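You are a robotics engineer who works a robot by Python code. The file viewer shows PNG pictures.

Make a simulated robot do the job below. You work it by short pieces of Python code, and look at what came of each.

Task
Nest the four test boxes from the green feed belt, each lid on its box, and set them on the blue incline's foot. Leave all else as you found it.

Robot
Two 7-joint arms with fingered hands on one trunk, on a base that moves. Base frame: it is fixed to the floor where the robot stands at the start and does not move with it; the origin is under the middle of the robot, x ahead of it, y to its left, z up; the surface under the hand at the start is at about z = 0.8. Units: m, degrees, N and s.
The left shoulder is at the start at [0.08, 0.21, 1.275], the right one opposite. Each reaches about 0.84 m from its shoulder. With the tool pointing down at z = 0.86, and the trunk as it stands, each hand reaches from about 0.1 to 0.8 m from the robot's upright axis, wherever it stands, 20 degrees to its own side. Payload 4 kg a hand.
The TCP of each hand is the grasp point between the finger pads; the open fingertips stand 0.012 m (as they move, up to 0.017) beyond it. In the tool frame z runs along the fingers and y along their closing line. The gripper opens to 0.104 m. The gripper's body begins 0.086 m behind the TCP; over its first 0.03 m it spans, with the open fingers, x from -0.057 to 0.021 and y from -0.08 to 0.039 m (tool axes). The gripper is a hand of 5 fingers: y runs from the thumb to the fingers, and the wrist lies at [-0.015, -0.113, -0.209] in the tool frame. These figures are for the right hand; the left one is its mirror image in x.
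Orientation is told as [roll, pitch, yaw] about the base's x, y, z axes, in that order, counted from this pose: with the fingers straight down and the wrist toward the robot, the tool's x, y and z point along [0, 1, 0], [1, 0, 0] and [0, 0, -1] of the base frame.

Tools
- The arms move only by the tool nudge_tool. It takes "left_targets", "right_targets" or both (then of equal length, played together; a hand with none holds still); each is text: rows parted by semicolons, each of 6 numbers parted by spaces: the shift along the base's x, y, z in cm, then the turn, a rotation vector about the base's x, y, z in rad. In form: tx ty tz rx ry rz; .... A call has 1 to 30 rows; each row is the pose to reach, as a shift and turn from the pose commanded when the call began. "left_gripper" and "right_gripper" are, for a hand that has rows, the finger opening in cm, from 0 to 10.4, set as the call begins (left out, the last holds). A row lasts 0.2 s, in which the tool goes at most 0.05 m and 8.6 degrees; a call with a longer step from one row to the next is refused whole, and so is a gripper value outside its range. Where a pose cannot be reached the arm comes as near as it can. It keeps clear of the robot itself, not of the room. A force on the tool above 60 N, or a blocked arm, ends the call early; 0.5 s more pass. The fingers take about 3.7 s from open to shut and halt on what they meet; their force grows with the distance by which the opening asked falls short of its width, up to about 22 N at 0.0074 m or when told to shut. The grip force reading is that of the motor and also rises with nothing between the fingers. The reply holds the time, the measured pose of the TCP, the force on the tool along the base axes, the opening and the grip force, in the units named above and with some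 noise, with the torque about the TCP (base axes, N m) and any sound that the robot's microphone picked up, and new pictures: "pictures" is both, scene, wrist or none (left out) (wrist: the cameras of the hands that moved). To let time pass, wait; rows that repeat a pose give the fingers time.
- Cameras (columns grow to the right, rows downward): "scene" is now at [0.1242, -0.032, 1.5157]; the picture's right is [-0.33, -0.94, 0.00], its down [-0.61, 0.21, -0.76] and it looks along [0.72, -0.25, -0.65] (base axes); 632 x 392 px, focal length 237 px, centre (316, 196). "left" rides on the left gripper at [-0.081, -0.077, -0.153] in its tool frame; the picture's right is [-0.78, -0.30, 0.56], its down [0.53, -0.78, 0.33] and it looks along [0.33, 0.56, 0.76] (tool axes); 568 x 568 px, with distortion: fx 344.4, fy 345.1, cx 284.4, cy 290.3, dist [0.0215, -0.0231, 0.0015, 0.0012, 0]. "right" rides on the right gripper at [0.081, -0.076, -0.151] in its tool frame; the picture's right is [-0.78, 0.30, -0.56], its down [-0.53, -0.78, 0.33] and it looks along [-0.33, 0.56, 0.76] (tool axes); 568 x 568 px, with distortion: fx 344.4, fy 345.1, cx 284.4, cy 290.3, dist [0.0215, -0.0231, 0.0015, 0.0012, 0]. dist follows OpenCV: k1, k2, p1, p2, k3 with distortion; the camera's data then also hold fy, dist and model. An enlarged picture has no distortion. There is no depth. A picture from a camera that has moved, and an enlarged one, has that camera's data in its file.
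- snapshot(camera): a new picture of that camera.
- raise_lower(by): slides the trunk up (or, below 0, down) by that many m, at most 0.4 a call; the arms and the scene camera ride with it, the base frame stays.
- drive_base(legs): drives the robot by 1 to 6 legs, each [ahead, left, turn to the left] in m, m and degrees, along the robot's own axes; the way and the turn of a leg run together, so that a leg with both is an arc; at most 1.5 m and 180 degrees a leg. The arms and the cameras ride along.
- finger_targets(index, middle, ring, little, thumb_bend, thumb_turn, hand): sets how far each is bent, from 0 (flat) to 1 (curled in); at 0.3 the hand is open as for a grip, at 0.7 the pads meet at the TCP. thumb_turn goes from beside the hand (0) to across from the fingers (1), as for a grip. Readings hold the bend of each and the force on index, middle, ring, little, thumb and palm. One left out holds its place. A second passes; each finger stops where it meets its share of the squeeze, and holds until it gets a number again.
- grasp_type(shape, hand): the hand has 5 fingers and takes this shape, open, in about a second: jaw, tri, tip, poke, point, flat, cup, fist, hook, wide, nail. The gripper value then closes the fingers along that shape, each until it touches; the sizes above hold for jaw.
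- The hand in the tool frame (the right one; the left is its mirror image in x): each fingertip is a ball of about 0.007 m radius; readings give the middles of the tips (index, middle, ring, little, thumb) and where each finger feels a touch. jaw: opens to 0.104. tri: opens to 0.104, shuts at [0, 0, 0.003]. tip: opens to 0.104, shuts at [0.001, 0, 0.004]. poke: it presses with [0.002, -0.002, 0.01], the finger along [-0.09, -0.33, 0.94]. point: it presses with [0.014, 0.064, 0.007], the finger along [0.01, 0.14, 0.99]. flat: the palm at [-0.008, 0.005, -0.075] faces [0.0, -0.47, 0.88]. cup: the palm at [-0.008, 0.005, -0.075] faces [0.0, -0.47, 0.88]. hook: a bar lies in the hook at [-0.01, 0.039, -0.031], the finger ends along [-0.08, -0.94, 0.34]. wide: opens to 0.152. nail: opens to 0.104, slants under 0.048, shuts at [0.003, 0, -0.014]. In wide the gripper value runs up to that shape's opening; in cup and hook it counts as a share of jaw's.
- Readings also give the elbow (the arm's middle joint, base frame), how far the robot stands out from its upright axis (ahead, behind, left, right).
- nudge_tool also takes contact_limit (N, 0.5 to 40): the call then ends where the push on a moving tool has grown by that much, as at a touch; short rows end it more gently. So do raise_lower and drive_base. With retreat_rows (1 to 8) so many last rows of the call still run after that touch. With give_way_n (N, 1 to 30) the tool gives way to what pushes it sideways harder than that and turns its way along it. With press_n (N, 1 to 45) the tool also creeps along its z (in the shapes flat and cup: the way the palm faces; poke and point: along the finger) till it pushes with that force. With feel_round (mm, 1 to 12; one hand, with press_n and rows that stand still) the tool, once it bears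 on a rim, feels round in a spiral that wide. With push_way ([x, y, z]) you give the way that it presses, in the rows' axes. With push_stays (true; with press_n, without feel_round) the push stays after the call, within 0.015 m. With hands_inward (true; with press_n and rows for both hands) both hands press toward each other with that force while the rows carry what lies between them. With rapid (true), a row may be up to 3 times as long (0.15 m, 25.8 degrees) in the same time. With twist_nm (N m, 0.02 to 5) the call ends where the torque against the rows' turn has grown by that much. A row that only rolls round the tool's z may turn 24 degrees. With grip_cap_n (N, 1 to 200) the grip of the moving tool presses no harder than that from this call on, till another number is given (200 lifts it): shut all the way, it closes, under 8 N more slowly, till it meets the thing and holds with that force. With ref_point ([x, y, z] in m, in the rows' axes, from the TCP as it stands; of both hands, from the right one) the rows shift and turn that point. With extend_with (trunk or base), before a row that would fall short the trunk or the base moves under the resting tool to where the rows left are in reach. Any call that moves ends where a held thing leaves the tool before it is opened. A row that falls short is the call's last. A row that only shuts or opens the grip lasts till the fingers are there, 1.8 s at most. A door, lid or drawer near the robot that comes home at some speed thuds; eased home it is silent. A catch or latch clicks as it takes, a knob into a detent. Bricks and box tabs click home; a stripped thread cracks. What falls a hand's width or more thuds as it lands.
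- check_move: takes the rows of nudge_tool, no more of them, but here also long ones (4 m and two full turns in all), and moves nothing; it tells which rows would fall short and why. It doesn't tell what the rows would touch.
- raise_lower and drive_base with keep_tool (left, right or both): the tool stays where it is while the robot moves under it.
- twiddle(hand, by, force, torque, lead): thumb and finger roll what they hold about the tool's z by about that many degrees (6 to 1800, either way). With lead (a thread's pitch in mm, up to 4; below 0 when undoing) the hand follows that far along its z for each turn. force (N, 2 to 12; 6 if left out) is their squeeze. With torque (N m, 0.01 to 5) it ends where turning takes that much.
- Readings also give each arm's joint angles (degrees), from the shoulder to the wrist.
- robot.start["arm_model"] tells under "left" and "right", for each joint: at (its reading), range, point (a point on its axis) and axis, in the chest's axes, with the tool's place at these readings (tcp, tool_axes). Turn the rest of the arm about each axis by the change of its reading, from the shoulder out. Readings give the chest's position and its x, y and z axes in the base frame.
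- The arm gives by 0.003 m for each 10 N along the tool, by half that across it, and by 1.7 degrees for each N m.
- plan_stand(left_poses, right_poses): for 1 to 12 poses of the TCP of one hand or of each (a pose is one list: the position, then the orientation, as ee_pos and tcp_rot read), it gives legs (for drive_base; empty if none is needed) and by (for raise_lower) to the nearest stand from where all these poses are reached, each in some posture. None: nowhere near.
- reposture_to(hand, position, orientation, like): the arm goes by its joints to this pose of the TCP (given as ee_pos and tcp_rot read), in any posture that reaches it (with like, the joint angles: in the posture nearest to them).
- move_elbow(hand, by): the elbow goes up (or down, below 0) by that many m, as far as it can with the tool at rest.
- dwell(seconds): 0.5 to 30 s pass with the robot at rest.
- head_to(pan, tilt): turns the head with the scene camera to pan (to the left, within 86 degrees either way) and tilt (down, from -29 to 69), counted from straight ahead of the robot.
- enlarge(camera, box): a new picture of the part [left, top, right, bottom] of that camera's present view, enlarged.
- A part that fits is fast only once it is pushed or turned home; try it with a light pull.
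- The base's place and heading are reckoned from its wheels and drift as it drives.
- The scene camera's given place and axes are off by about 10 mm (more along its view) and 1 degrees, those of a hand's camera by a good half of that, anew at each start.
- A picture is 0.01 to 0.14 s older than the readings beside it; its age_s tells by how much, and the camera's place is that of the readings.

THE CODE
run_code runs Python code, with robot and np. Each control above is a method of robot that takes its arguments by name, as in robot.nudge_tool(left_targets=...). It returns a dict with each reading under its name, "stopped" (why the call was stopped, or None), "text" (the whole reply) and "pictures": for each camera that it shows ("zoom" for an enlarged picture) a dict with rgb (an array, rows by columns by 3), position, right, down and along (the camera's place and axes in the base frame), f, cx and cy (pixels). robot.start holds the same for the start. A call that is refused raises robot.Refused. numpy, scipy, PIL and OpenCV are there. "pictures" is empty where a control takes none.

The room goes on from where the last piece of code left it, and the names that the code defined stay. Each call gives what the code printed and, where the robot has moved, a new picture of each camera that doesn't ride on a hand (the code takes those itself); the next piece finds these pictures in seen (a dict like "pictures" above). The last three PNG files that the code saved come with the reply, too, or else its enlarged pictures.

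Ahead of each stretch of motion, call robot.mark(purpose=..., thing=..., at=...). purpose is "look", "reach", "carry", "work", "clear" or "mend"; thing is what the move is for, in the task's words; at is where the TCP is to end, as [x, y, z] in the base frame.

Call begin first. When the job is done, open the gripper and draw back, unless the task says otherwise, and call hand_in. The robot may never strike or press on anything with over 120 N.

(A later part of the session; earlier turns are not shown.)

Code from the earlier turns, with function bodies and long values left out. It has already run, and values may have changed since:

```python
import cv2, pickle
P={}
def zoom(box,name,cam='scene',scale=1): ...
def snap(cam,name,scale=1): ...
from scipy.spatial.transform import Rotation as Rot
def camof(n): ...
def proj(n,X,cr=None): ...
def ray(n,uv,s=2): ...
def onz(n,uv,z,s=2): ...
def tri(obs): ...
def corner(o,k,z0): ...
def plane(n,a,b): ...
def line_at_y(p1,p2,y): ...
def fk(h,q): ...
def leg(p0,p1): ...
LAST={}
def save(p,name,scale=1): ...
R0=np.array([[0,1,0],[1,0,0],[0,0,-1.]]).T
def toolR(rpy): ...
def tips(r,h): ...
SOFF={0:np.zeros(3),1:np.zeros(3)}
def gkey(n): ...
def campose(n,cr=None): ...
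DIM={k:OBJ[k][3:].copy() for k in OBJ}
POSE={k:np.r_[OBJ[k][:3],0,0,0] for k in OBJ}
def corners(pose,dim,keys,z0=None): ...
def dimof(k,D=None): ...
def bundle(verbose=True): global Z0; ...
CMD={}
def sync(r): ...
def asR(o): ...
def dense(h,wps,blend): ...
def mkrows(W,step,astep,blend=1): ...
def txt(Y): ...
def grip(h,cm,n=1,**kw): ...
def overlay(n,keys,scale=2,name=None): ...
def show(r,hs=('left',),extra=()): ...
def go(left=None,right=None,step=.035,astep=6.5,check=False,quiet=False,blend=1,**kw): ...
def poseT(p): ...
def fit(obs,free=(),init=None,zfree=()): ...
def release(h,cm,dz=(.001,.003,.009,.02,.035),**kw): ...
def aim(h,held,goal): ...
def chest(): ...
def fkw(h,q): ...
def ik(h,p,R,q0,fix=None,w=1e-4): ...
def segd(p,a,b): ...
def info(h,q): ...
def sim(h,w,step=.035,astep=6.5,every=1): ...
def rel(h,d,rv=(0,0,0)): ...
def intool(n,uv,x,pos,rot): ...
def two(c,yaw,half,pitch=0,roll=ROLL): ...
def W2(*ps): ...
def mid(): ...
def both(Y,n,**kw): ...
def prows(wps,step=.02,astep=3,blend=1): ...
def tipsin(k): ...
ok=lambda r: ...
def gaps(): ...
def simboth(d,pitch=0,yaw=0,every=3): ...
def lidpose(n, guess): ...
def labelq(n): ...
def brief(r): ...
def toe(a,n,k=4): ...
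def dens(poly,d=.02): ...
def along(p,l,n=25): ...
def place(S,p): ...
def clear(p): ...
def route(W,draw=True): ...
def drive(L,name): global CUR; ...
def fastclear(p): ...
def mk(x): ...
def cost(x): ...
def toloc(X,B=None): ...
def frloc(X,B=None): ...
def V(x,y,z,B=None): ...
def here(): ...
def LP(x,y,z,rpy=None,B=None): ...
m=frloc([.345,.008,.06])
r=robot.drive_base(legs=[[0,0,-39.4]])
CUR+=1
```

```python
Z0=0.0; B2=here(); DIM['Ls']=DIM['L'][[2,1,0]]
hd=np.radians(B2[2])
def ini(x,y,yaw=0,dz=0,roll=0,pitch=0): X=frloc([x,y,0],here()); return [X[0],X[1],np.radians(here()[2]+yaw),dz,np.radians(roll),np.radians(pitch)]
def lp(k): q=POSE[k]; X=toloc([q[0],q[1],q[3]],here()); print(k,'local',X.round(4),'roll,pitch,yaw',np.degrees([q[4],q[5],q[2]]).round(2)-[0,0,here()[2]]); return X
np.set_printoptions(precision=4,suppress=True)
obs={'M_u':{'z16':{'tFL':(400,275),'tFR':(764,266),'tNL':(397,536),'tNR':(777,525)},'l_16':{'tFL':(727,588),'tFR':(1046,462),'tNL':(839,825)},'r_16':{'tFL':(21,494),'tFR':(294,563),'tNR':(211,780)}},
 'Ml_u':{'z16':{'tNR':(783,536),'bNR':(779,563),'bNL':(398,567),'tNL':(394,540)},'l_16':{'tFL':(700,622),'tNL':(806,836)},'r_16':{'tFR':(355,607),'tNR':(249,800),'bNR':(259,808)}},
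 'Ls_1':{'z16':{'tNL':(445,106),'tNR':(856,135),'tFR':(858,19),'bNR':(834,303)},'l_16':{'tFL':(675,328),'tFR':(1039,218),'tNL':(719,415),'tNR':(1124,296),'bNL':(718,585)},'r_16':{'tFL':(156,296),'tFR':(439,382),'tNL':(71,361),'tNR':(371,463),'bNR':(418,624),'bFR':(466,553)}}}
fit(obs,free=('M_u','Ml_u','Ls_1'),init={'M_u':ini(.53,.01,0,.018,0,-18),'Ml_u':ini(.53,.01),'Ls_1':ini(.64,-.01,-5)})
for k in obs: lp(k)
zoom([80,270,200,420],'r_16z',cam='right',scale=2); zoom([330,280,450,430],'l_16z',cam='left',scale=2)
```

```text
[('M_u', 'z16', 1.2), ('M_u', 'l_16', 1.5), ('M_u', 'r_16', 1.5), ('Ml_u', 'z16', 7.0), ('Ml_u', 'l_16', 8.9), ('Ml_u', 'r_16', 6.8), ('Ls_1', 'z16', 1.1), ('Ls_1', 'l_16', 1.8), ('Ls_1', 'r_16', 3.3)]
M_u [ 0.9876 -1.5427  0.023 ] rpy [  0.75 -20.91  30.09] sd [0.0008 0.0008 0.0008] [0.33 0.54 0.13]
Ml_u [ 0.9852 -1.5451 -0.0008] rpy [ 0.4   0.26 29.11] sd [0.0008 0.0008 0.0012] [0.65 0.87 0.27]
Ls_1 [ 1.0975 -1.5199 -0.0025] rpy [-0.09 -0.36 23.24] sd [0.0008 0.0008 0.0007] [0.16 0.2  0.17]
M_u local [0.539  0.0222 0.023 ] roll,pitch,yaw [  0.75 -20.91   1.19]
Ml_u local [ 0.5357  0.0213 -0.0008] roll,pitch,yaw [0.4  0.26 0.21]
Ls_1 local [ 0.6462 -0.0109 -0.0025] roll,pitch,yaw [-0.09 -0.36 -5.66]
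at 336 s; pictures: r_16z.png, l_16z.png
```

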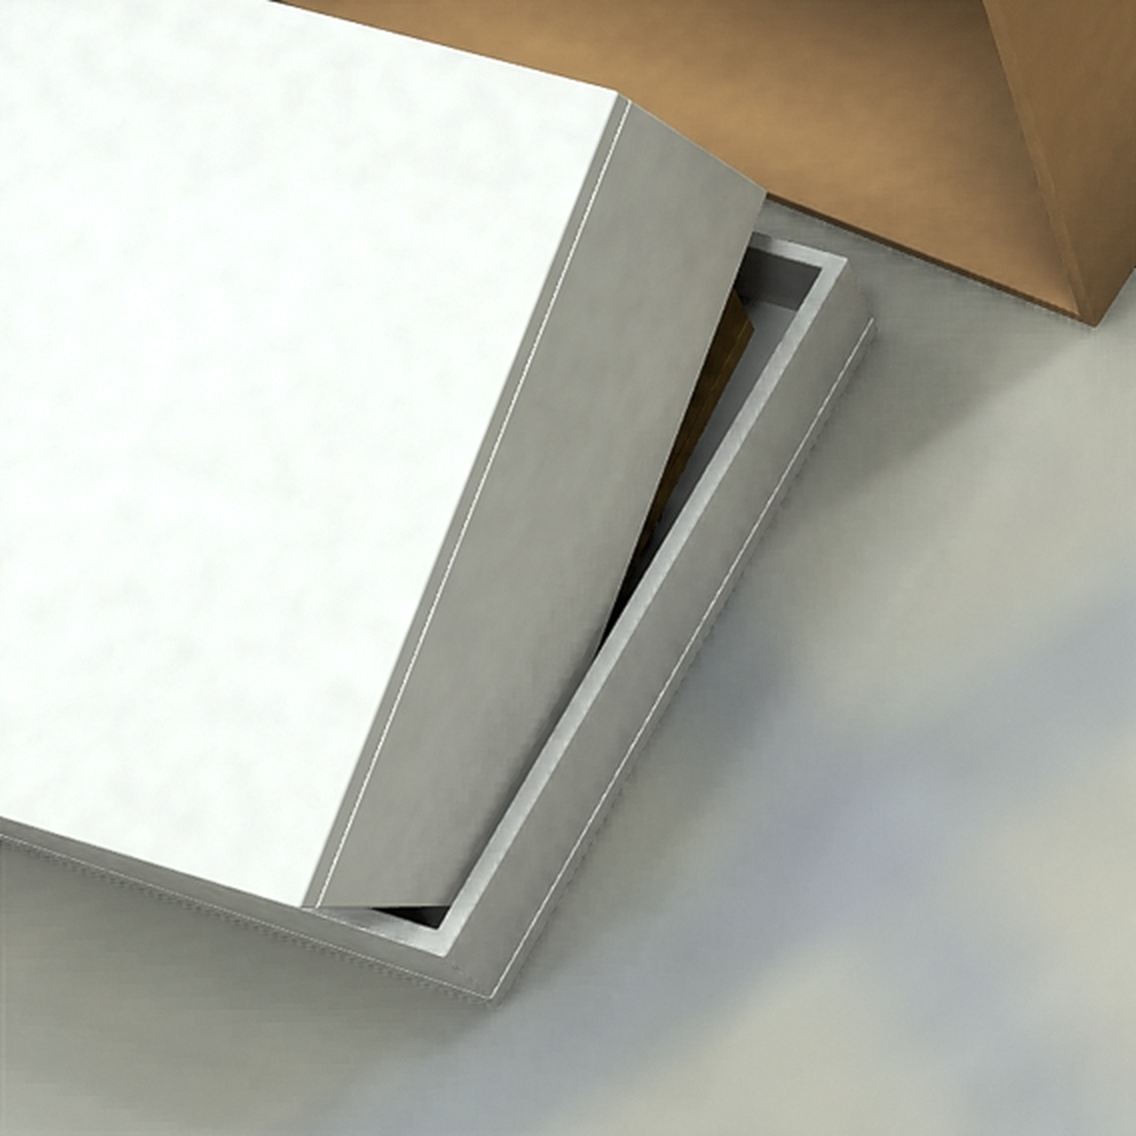

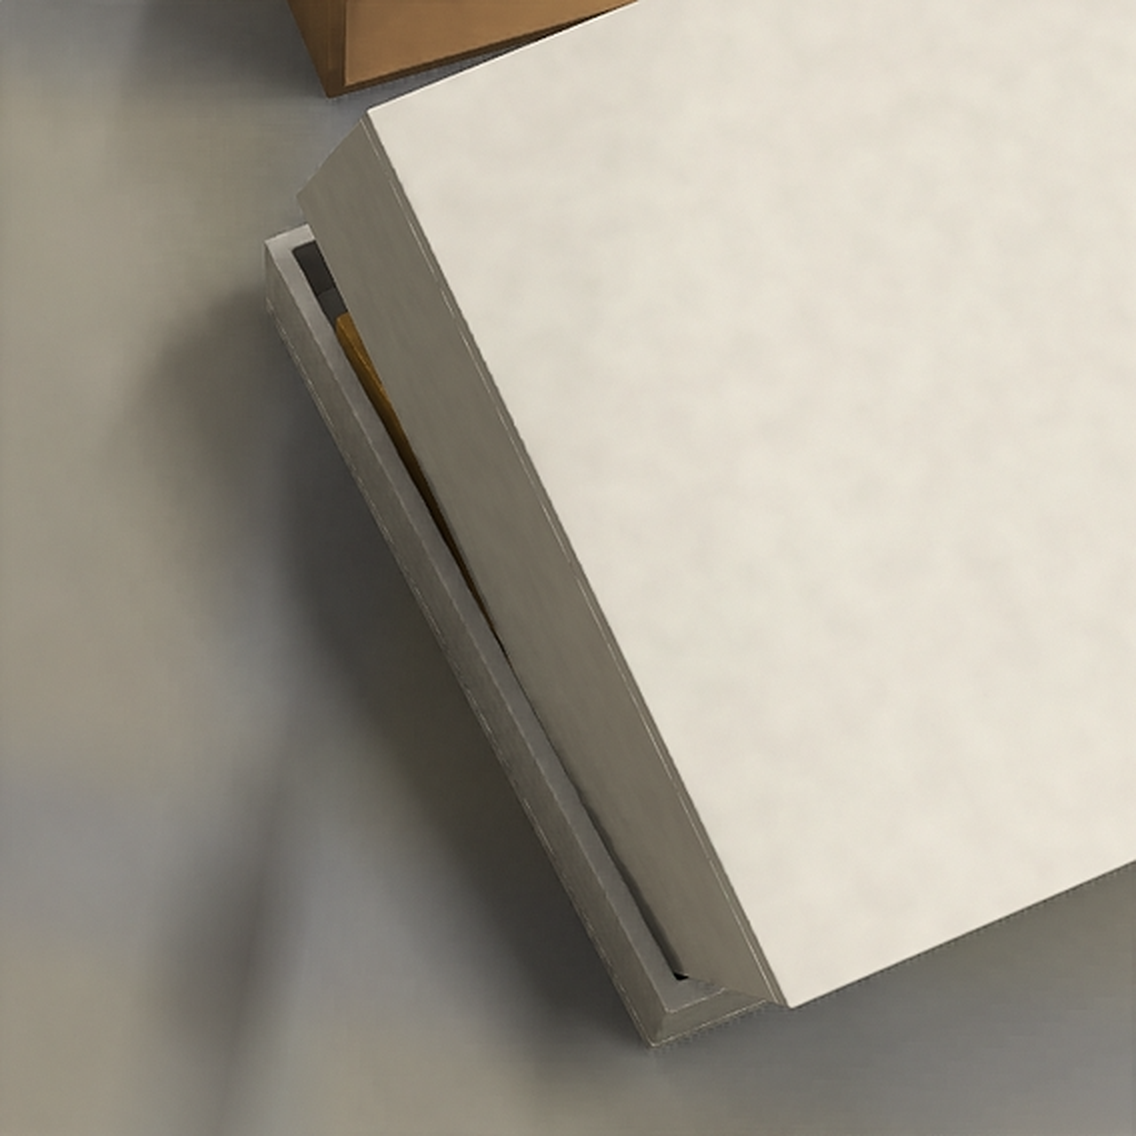

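```python
def onyl(n,uv,y,s=2,ax=1):
    o,d=ray(n,uv,s); ol=toloc(o,here()); dl=toloc(o+d,here())-ol; return ol+dl*(y-ol[ax])/dl[ax]
for uv in [(735,292),(753,328),(648,545),(765,193),(848,258)]: print(uv,onyl('r_16z',uv,-.052),onyl('r_16z',uv,-.047))
for uv in [(338,317),(354,314),(497,635)]: print(uv,onyl('l_16z',uv,.096),onyl('l_16z',uv,.092))
im=P['r_16z']['rgb'][120:340,280:420].astype(float); im=(np.clip(im/110,0,1)**.7*255).astype(np.uint8)
im2=P['l_16z']['rgb'][120:340,140:280].astype(float); im2=(np.clip(im2/130,0,1)**.7*255).astype(np.uint8)
cv2.imwrite('gap.png',cv2.resize(np.hstack([im2,im]),None,fx=4,fy=4,interpolation=cv2.INTER_CUBIC)[...,::-1])
```

```text
(735, 292) [ 0.5805 -0.052   0.0254] [ 0.5849 -0.047   0.0164]
(753, 328) [ 0.5806 -0.052   0.0148] [ 0.5849 -0.047   0.0055]
(648, 545) [ 0.5444 -0.052   0.0082] [ 0.5477 -0.047  -0.0013]
(765, 193) [ 0.5943 -0.052   0.0333] [ 0.5989 -0.047   0.0245]
(848, 258) [ 0.6049 -0.052  -0.0008] [ 0.6099 -0.047  -0.0105]
(338, 317) [ 0.5891  0.096  -0.0046] [ 0.5973  0.092  -0.0229]
(354, 314) [0.5838 0.096  0.0061] [ 0.5918  0.092  -0.0117]
(497, 635) [ 0.5364  0.096  -0.0094] [ 0.5421  0.092  -0.028 ]
at 336 s; pictures: gap.png
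```

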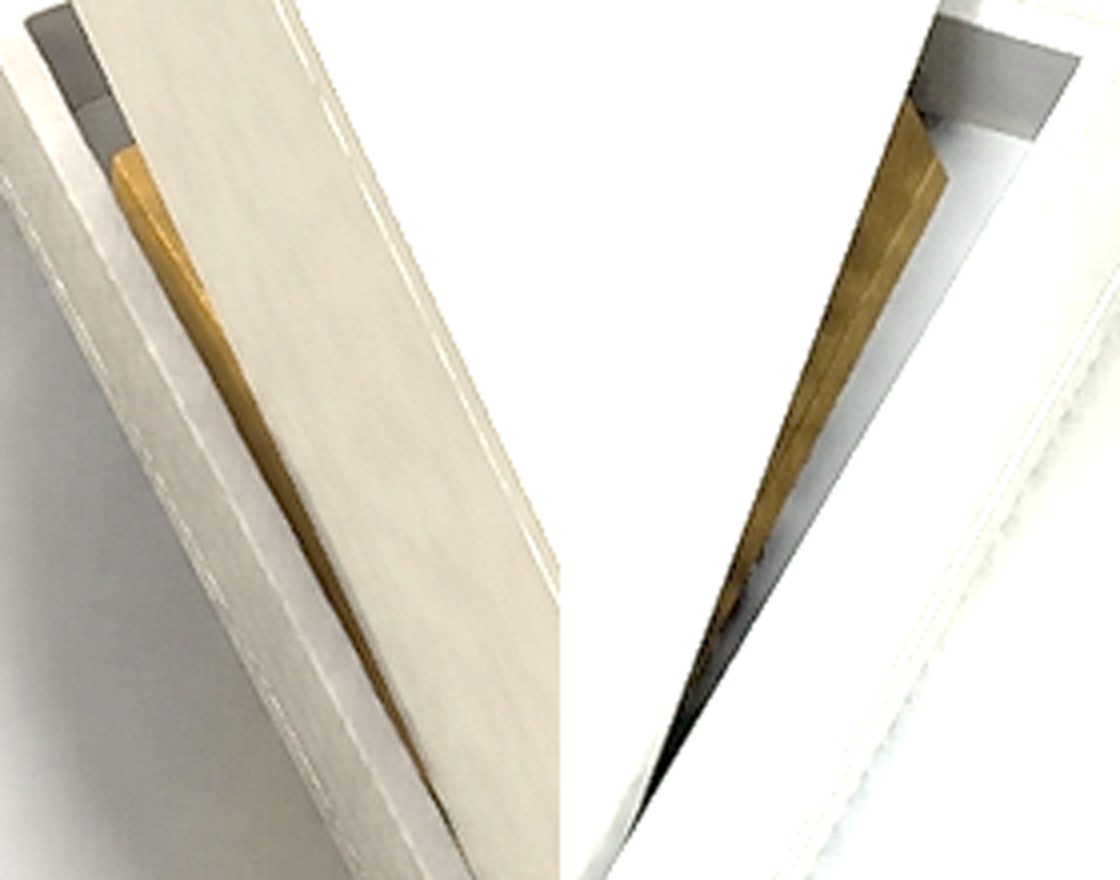

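```python
def boxR(k): q=POSE[k]; return Rot.from_euler('xyz',[q[4],q[5],q[2]]).as_matrix()
def boxP(k,v): q=POSE[k]; return np.array([q[0],q[1],Z0+q[3]])+boxR(k)@np.array(v)
Rg=boxR('M_u')@R0; pg=boxP('M_u',[0,-.008,.051-.016]); pa=boxP('M_u',[0,-.008,.051+.03])
print(toloc(pg,B2),toloc(pa,B2))
way=[LP(.505,.08,.16,[-8,-12,0]),(pa,Rg)]
sim('left',way+[(pg,Rg)],every=2); go(left=way+[(pg,Rg)],check=True)
robot.mark(purpose='mend',thing='medium test box',at=pg.tolist())
r=robot.grasp_type(shape='wide',hand='left'); show(r)
r=go(left=way,left_gripper=13.2)
snap('left','l_17',2); snap('right','r_17',2)
```

```text
[0.5267 0.0134 0.0556] [0.5103 0.0125 0.0986]
0 [-27.  10.  46.  88.  27. -66. -18.] 0.0 {'elbow': array([ 0.533, -1.614,  0.328]), 'tcp': array([ 0.878, -1.42 ,  0.187]), 'cam_fore': np.float64(0.117), 'tilt': np.float64(23.6)}
2 [-39.   2.  38.  90.  14. -48.  -0.] 0.0 {'elbow': array([ 0.489, -1.612,  0.326]), 'tcp': array([ 0.905, -1.466,  0.173]), 'cam_fore': np.float64(0.117), 'tilt': np.float64(16.8)}
4 [-48.   1.  29.  85. -16. -37.  30.] 0.0 {'elbow': array([ 0.481, -1.606,  0.326]), 'tcp': array([ 0.934, -1.515,  0.15 ]), 'cam_fore': np.float64(0.117), 'tilt': np.float64(14.9)}
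6 [-55.   6.  25.  70. -52. -34.  64.] 0.0 {'elbow': array([ 0.503, -1.614,  0.326]), 'tcp': array([ 0.96 , -1.552,  0.109]), 'cam_fore': np.float64(0.117), 'tilt': np.float64(18.9)}
8 [-52.  13.  24.  52. -75. -30.  85.] 0.0 {'elbow': array([ 0.537, -1.628,  0.33 ]), 'tcp': array([ 0.979, -1.558,  0.063]), 'cam_fore': np.float64(0.117), 'tilt': np.float64(20.9)}
9 [-51.  14.  24.  50. -79. -29.  88.] 0.0 {'elbow': array([ 0.543, -1.629,  0.331]), 'tcp': array([ 0.981, -1.556,  0.056]), 'cam_fore': np.float64(0.117), 'tilt': np.float64(20.9)}
10 ['every row is in reach']
t 336.6 stopped None base [0.5265, -1.8226, 28.9] chest [0.5287, -1.8224, 0.6263]
left {'ee_pos': [0.8737, -1.4134, 0.1893], 'tcp_rot': [-24.7, 0.0, 28.6], 'ft_force': [-0.7, 0.7, 0.4], 'wrist_torque': [0.01, -0.04, -0.04], 'finger_gap': 0.15, 'finger_force': 0.1, 'shape': 'wide', 'bend': [0.15, 0.2, 0.17, 0.11, 0.0, 1.0], 'finger forces': [0.0, 0.0, 0.0, 0.0, 0.0, 0.1], 'fingertips': [[-0.0056, 0.081, -0.0131], [0.0108, 0.077, -0.0106], [0.0283, 0.0792, -0.0136], [0.0473, 0.0706, -0.0302], [0.0002, -0.0827, -0.0133]], 'joint angles': [-25.4, 10.6, 47.1, 87.6, 27.5, -68.1, -19.1], 'elbow': [0.5404, -1.6129, 0.3309]}
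t 341.3 stopped None base [0.5265, -1.8226, 28.9] chest [0.5288, -1.8226, 0.6262]
left {'ee_pos': [0.9684, -1.5667, 0.0964], 'tcp_rot': [0.6, -21.1, 29.9], 'ft_force': [0.2, 0.3, -0.7], 'wrist_torque': [-0.02, 0.03, 0.01], 'finger_gap': 0.1322, 'finger_force': 0.1, 'shape': 'wide', 'bend': [0.23, 0.22, 0.2, 0.12, 0.0, 1.0], 'finger forces': [0.0, 0.0, 0.0, 0.0, 0.0, 0.0], 'fingertips': [[-0.0061, 0.072, -0.006], [0.011, 0.0724, -0.0054], [0.0274, 0.0737, -0.0082], [0.0429, 0.0708, -0.029], [-0.0002, -0.0737, -0.0058]], 'joint angles': [17.3, 18.4, -78.3, 64.5, -45.7, -50.3, 90.4], 'elbow': [0.5449, -1.5214, 0.3407], "joints allow a turn about the tool's z of": [350.0, 0.0]}
at 341 s; pictures: scene, l_17.png, r_17.png
```

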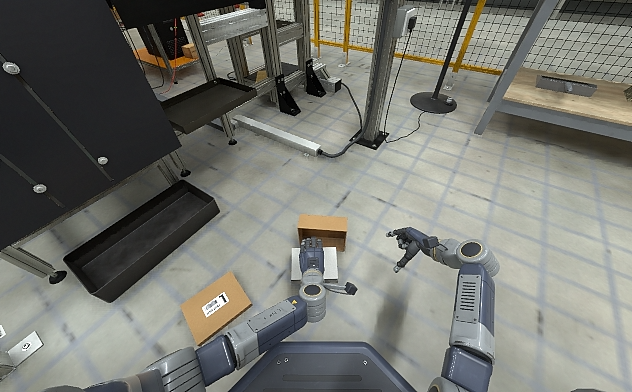

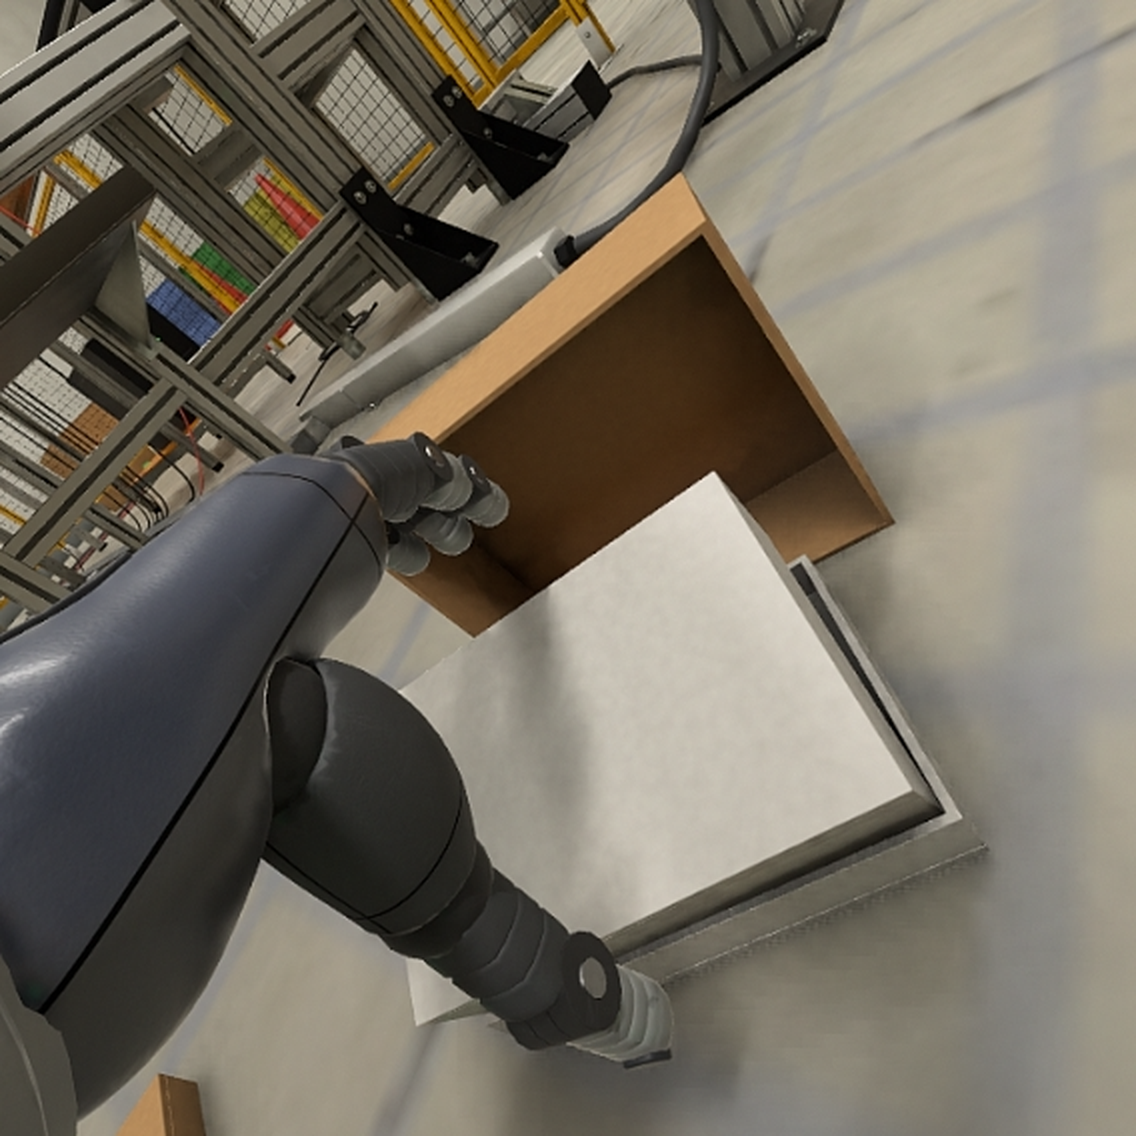

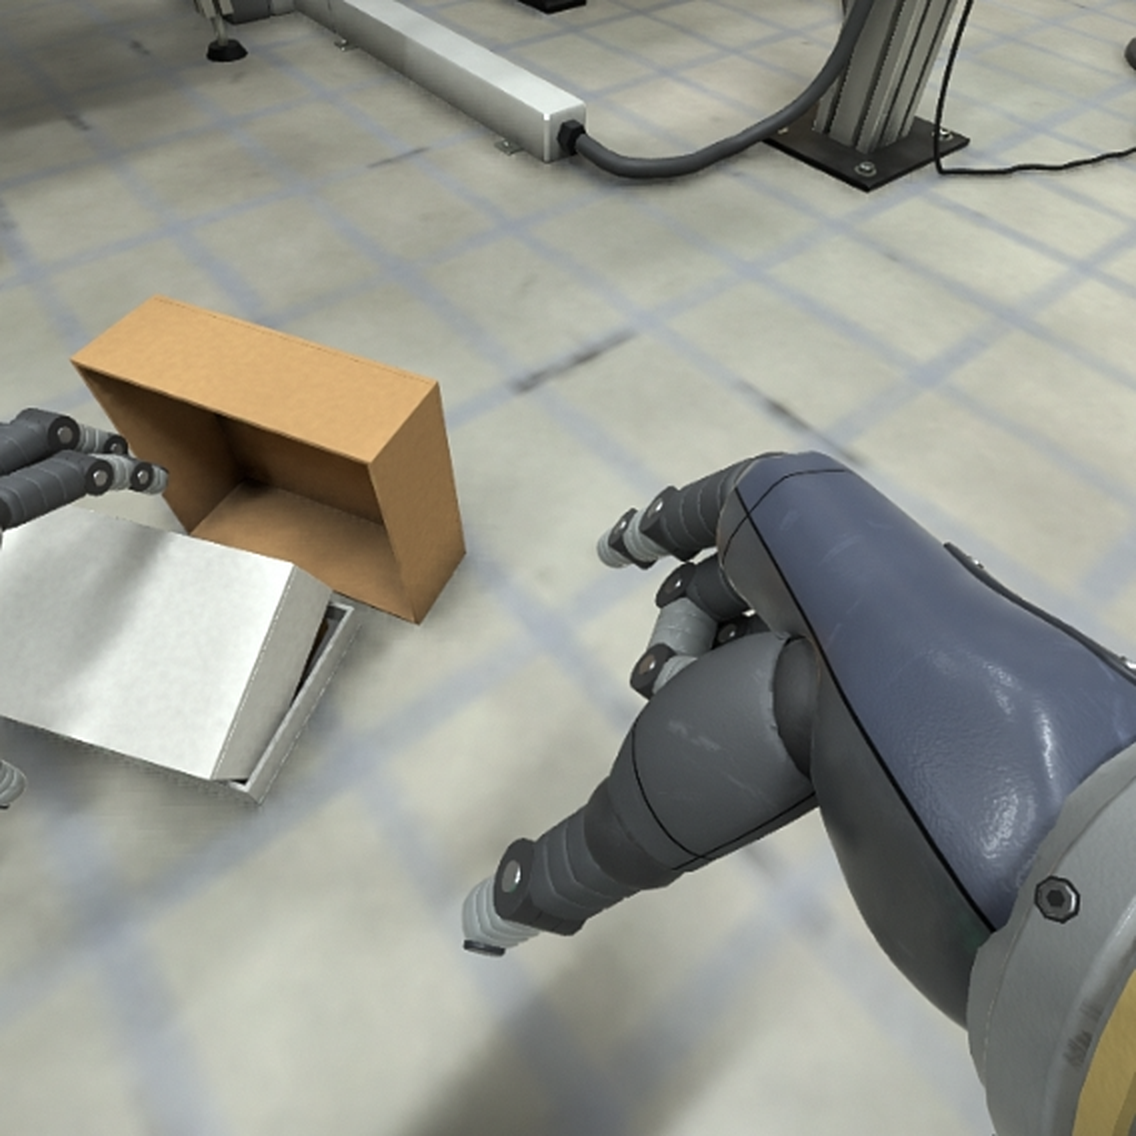

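```python
obs['M_u']['l_17']={'tFR':(714,471),'tNR':(912,791),'tNL':(416,1025)}
obs['Ml_u']={'l_17':{'tFR':(806,556),'tNR':(963,817),'bNR':(989,850)},'r_16z':{'tFR':(848,258),'tNR':(444,957),'bNR':(500,1005),'bFR':(877,328)},'l_16z':{'tFL':(263,240),'tNL':(667,1012),'bNL':(651,1050)}}
fit({k:obs[k] for k in('M_u','Ml_u')},free=('M_u','Ml_u')); lp('M_u'); lp('Ml_u')
Rg=boxR('M_u')@R0; pg=boxP('M_u',[0,-.008,.051-.016])
r=go(left=[(pg,Rg)],step=.02)
def grip(h,cm,cap,n=1,**kw):
    r=robot.nudge_tool(**{h+'_targets':txt(np.zeros((n,6))),h+'_gripper':cm},grip_cap_n=cap,**kw); show(r,(h,)); return r
r=grip('left',9.0,9)
snap('left','l_18',2)
```

```text
[('M_u', 'z16', 1.3), ('M_u', 'l_16', 1.3), ('M_u', 'r_16', 1.6), ('M_u', 'l_17', 0.9), ('Ml_u', 'l_17', 1.6), ('Ml_u', 'r_16z', 1.7), ('Ml_u', 'l_16z', 0.9)]
M_u [ 0.9863 -1.5429  0.024 ] rpy [  1.04 -20.1   30.05] sd [0.0006 0.0007 0.0006] [0.27 0.4  0.11]
Ml_u [ 0.9848 -1.5451 -0.0013] rpy [-0.14  0.18 29.23] sd [0.0006 0.0005 0.0006] [0.25 0.21 0.09]
M_u local [0.5377 0.0227 0.024 ] roll,pitch,yaw [  1.04 -20.1    1.15]
Ml_u local [ 0.5353  0.0215 -0.0013] roll,pitch,yaw [-0.14  0.18  0.33]
t 342.7 stopped None base [0.5265, -1.8226, 28.9] chest [0.5288, -1.8226, 0.6266]
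left {'ee_pos': [0.9797, -1.5579, 0.0549], 'tcp_rot': [1.3, -20.3, 30.1], 'ft_force': [0.5, 0.0, -0.2], 'wrist_torque': [-0.04, -0.01, 0.01], 'finger_gap': 0.1322, 'finger_force': 0.1, 'shape': 'wide', 'bend': [0.23, 0.22, 0.2, 0.12, 0.0, 1.0], 'finger forces': [0.0, 0.0, 0.1, 0.1, 0.0, 0.0], 'fingertips': [[-0.0061, 0.072, -0.006], [0.011, 0.0724, -0.0054], [0.0274, 0.0737, -0.0082], [0.0429, 0.0708, -0.029], [-0.0002, -0.0737, -0.0058]], 'joint angles': [6.4, 24.0, -76.5, 50.6, -44.6, -47.8, 102.1], 'elbow': [0.5811, -1.5122, 0.3498], "joints allow a turn about the tool's z of": [150.0, 0.0]}
t 344.4 stopped stopped in row 1 (left hand): the held thing left the tool; the commanded pose is now the measured one base [0.5265, -1.8226, 28.9] chest [0.5286, -1.8227, 0.6266]
left {'ee_pos': [0.9825, -1.5575, 0.0593], 'tcp_rot': [1.4, -20.9, 30.2], 'ft_force': [0.1, 0.8, 4.3], 'mean force': [1.45, 0.72, 1.94], 'wrist_torque': [0.04, -0.1, 0.0], 'finger_gap': 0.1079, 'finger_force': 9.0, 'shape': 'wide', 'bend': [0.26, 0.32, 0.32, 0.34, 0.38, 0.97], 'finger forces': [14.5, 0.7, 0.0, 1.3, 13.8, 0.0], 'fingertips': [[-0.0062, 0.0625, 0.0017], [0.0109, 0.0571, 0.0044], [0.0267, 0.0566, -0.0002], [0.0421, 0.0532, -0.0167], [-0.0008, -0.0619, 0.0]], 'touch': [[-0.0073, 0.0503, -0.0136], [0.0103, 0.05, 0.0037], None, [0.0414, 0.05, -0.0133], [-0.0015, -0.0559, -0.0109]], 'joint angles': [6.7, 24.1, -76.5, 51.0, -45.0, -48.1, 102.0], 'elbow': [0.5811, -1.5122, 0.3498], "joints allow a turn about the tool's z of": [150.0, 0.0]}
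stopped in row 1 (left hand) the held thing left the tool; the commanded pose is now the measured one
at 344 s; pictures: scene, l_18.png
```

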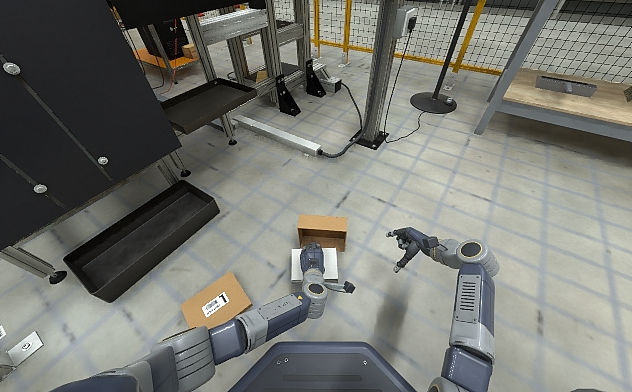

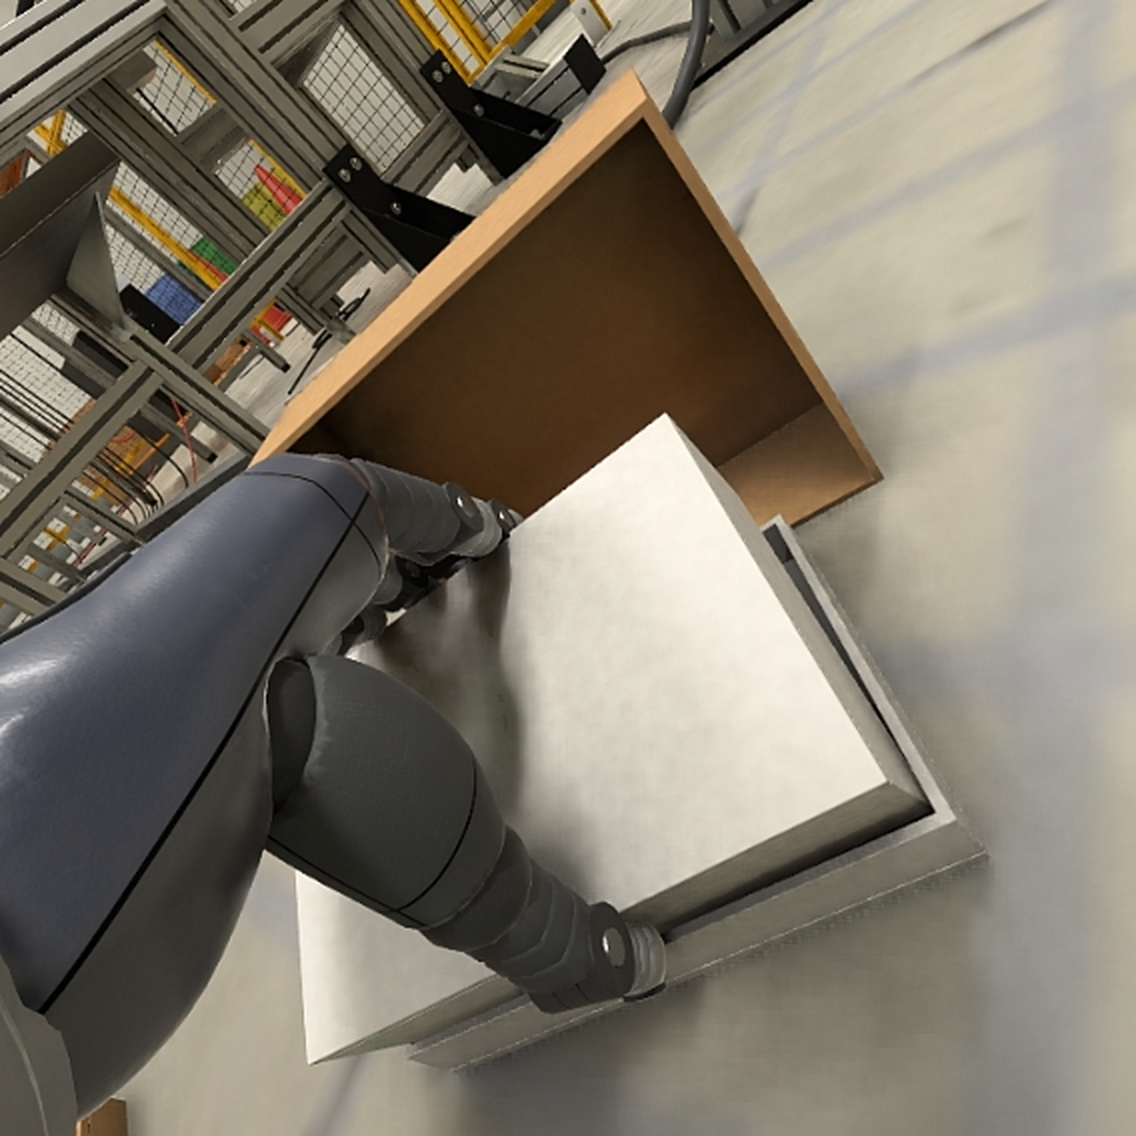

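```python
sync(r)
up=boxR('M_u')[:,2]
Rl=Rot.from_euler('z',POSE['Ml_u'][2]).as_matrix()@R0
p=CMD['left'][0]
r=go(left=[(p+up*.008+[0,0,.004],None),(p+up*.02+[0,0,.025],Rot.from_rotvec(V(0,np.radians(10),0)).as_matrix()@CMD['left'][1])],step=.006,astep=2)
snap('left','l_19',2); zoom([0,220,240,440],'r_19z',cam='right',scale=2)
```

```text
t 346.7 stopped None base [0.5265, -1.8226, 28.9] chest [0.5289, -1.8225, 0.6266]
left {'ee_pos': [0.9755, -1.5623, 0.1017], 'tcp_rot': [1.6, -10.6, 30.1], 'ft_force': [0.7, -0.2, -0.1], 'wrist_torque': [-0.03, 0.01, -0.05], 'finger_gap': 0.1061, 'finger_force': 9.1, 'shape': 'wide', 'bend': [0.29, 0.32, 0.32, 0.37, 0.38, 0.97], 'finger forces': [9.9, 1.7, 0.9, 0.0, 13.1, 0.0], 'fingertips': [[-0.006, 0.0588, 0.0018], [0.0109, 0.0571, 0.0044], [0.0269, 0.0557, -0.0003], [0.0426, 0.0516, -0.016], [-0.0003, -0.0621, -0.0005]], 'touch': [[-0.007, 0.0508, -0.0041], [0.0106, 0.0507, 0.0036], [0.0265, 0.0508, -0.0017], None, [0.0003, -0.0562, -0.0049]], 'joint angles': [12.8, 25.0, -73.6, 65.1, -23.9, -53.7, 75.9], 'elbow': [0.5709, -1.5047, 0.3512], "joints allow a turn about the tool's z of": [60.0, -90.0]}
at 347 s; pictures: scene, l_19.png, r_19z.png
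```

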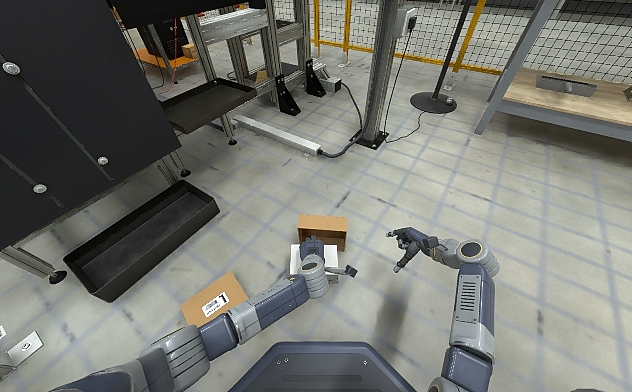

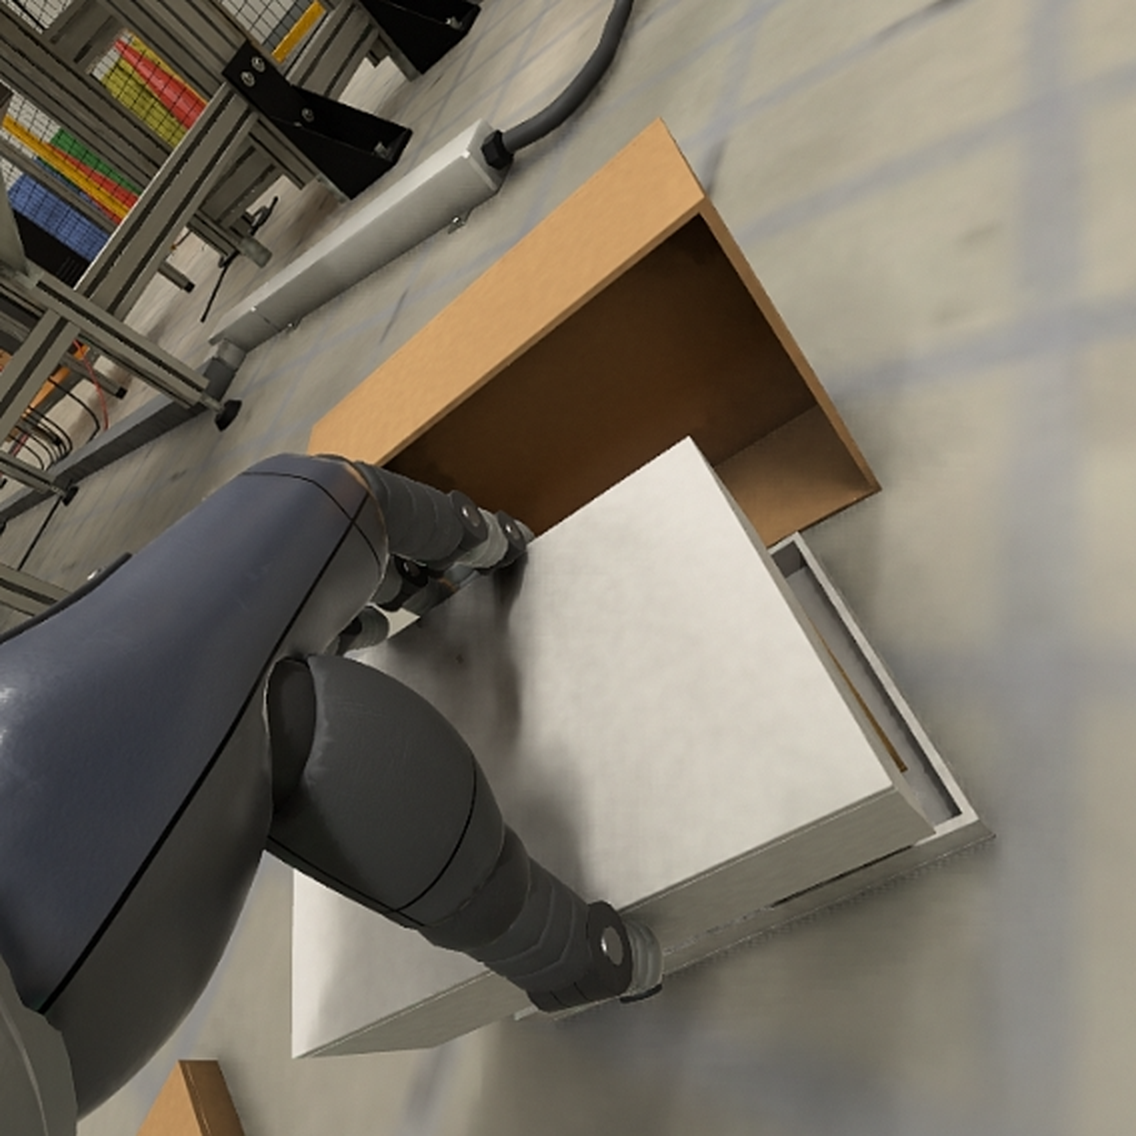

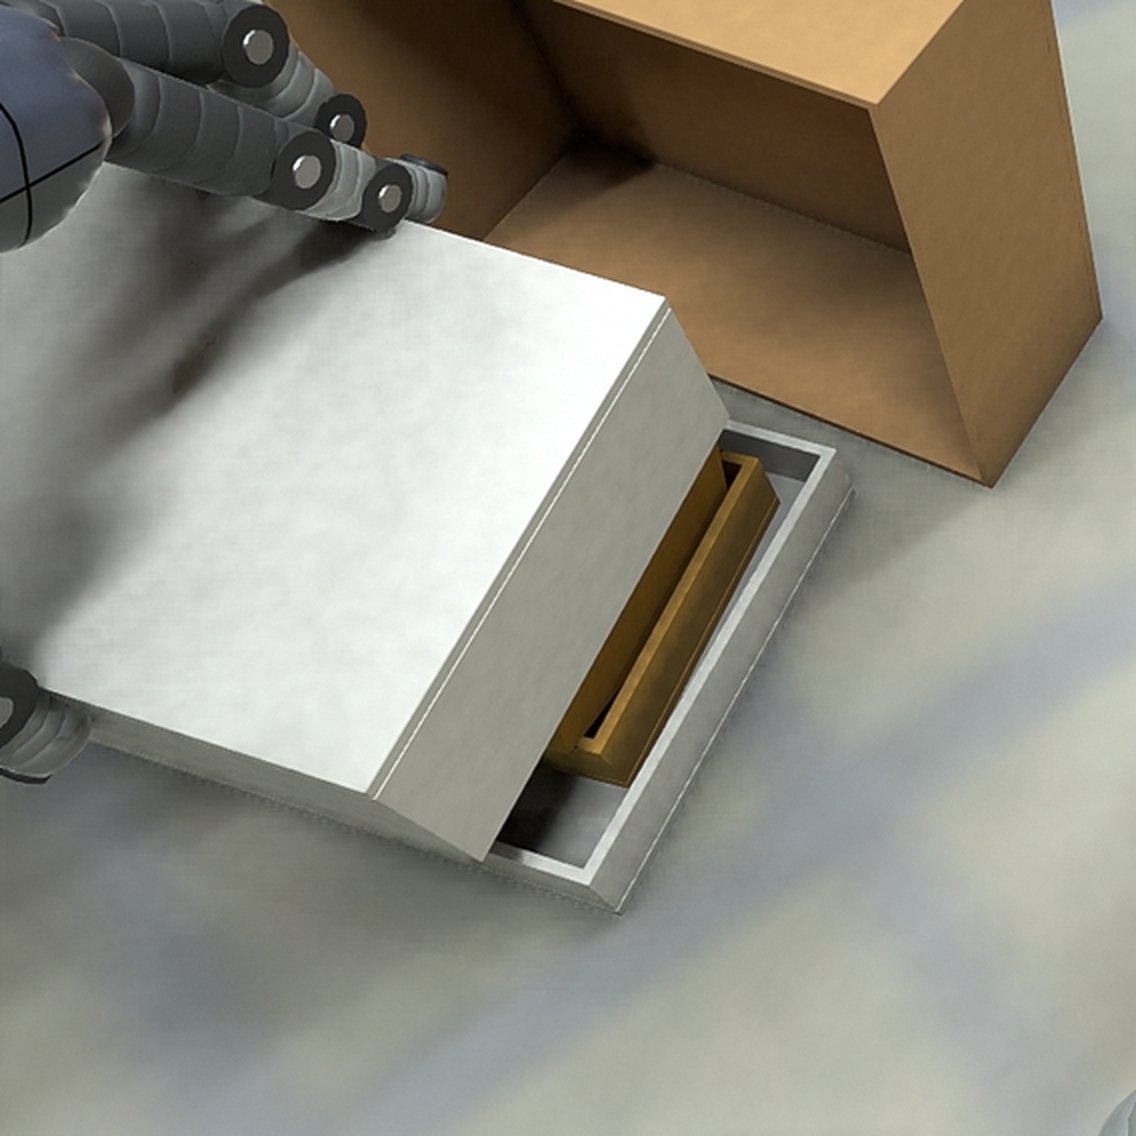

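```python
Rl=Rot.from_rotvec(V(0,np.radians(10),0)).as_matrix()@CMD['left'][1]
p=CMD['left'][0]
r=go(left=[(p+V(.004,0,.022),Rl),(p+V(.004,.04,.026),None),(p+V(.01,.165,.005),None)],step=.016,astep=3)
snap('left','l_20',2); zoom([0,230,200,430],'r_20z',cam='right',scale=2); zoom([272,232,362,294],'z20',scale=2)
```

```text
t 350.3 stopped None base [0.5265, -1.8226, 28.9] chest [0.5283, -1.8217, 0.6266]
left {'ee_pos': [0.9036, -1.4128, 0.107], 'tcp_rot': [1.6, -0.6, 30.0], 'ft_force': [0.2, 0.8, -0.5], 'wrist_torque': [0.01, -0.01, -0.01], 'finger_gap': 0.1066, 'finger_force': 9.3, 'shape': 'wide', 'bend': [0.29, 0.32, 0.32, 0.37, 0.38, 0.97], 'finger forces': [4.7, 2.7, 2.3, 0.0, 10.2, 0.1], 'fingertips': [[-0.0065, 0.0599, 0.0016], [0.0109, 0.0571, 0.0044], [0.0271, 0.0571, 0.001], [0.0426, 0.0516, -0.016], [0.0003, -0.0612, 0.0]], 'touch': [[-0.0067, 0.0523, -0.0047], [0.0107, 0.0509, 0.0032], [0.0266, 0.0532, -0.0023], None, [0.0004, -0.055, -0.0055]], 'joint angles': [49.5, 23.9, -78.8, 74.2, 1.6, -47.6, 34.9], 'elbow': [0.5021, -1.4821, 0.3519], "joints allow a turn about the tool's z of": [120.0, -120.0]}
at 350 s; pictures: scene, l_20.png, r_20z.png, z20.png
```

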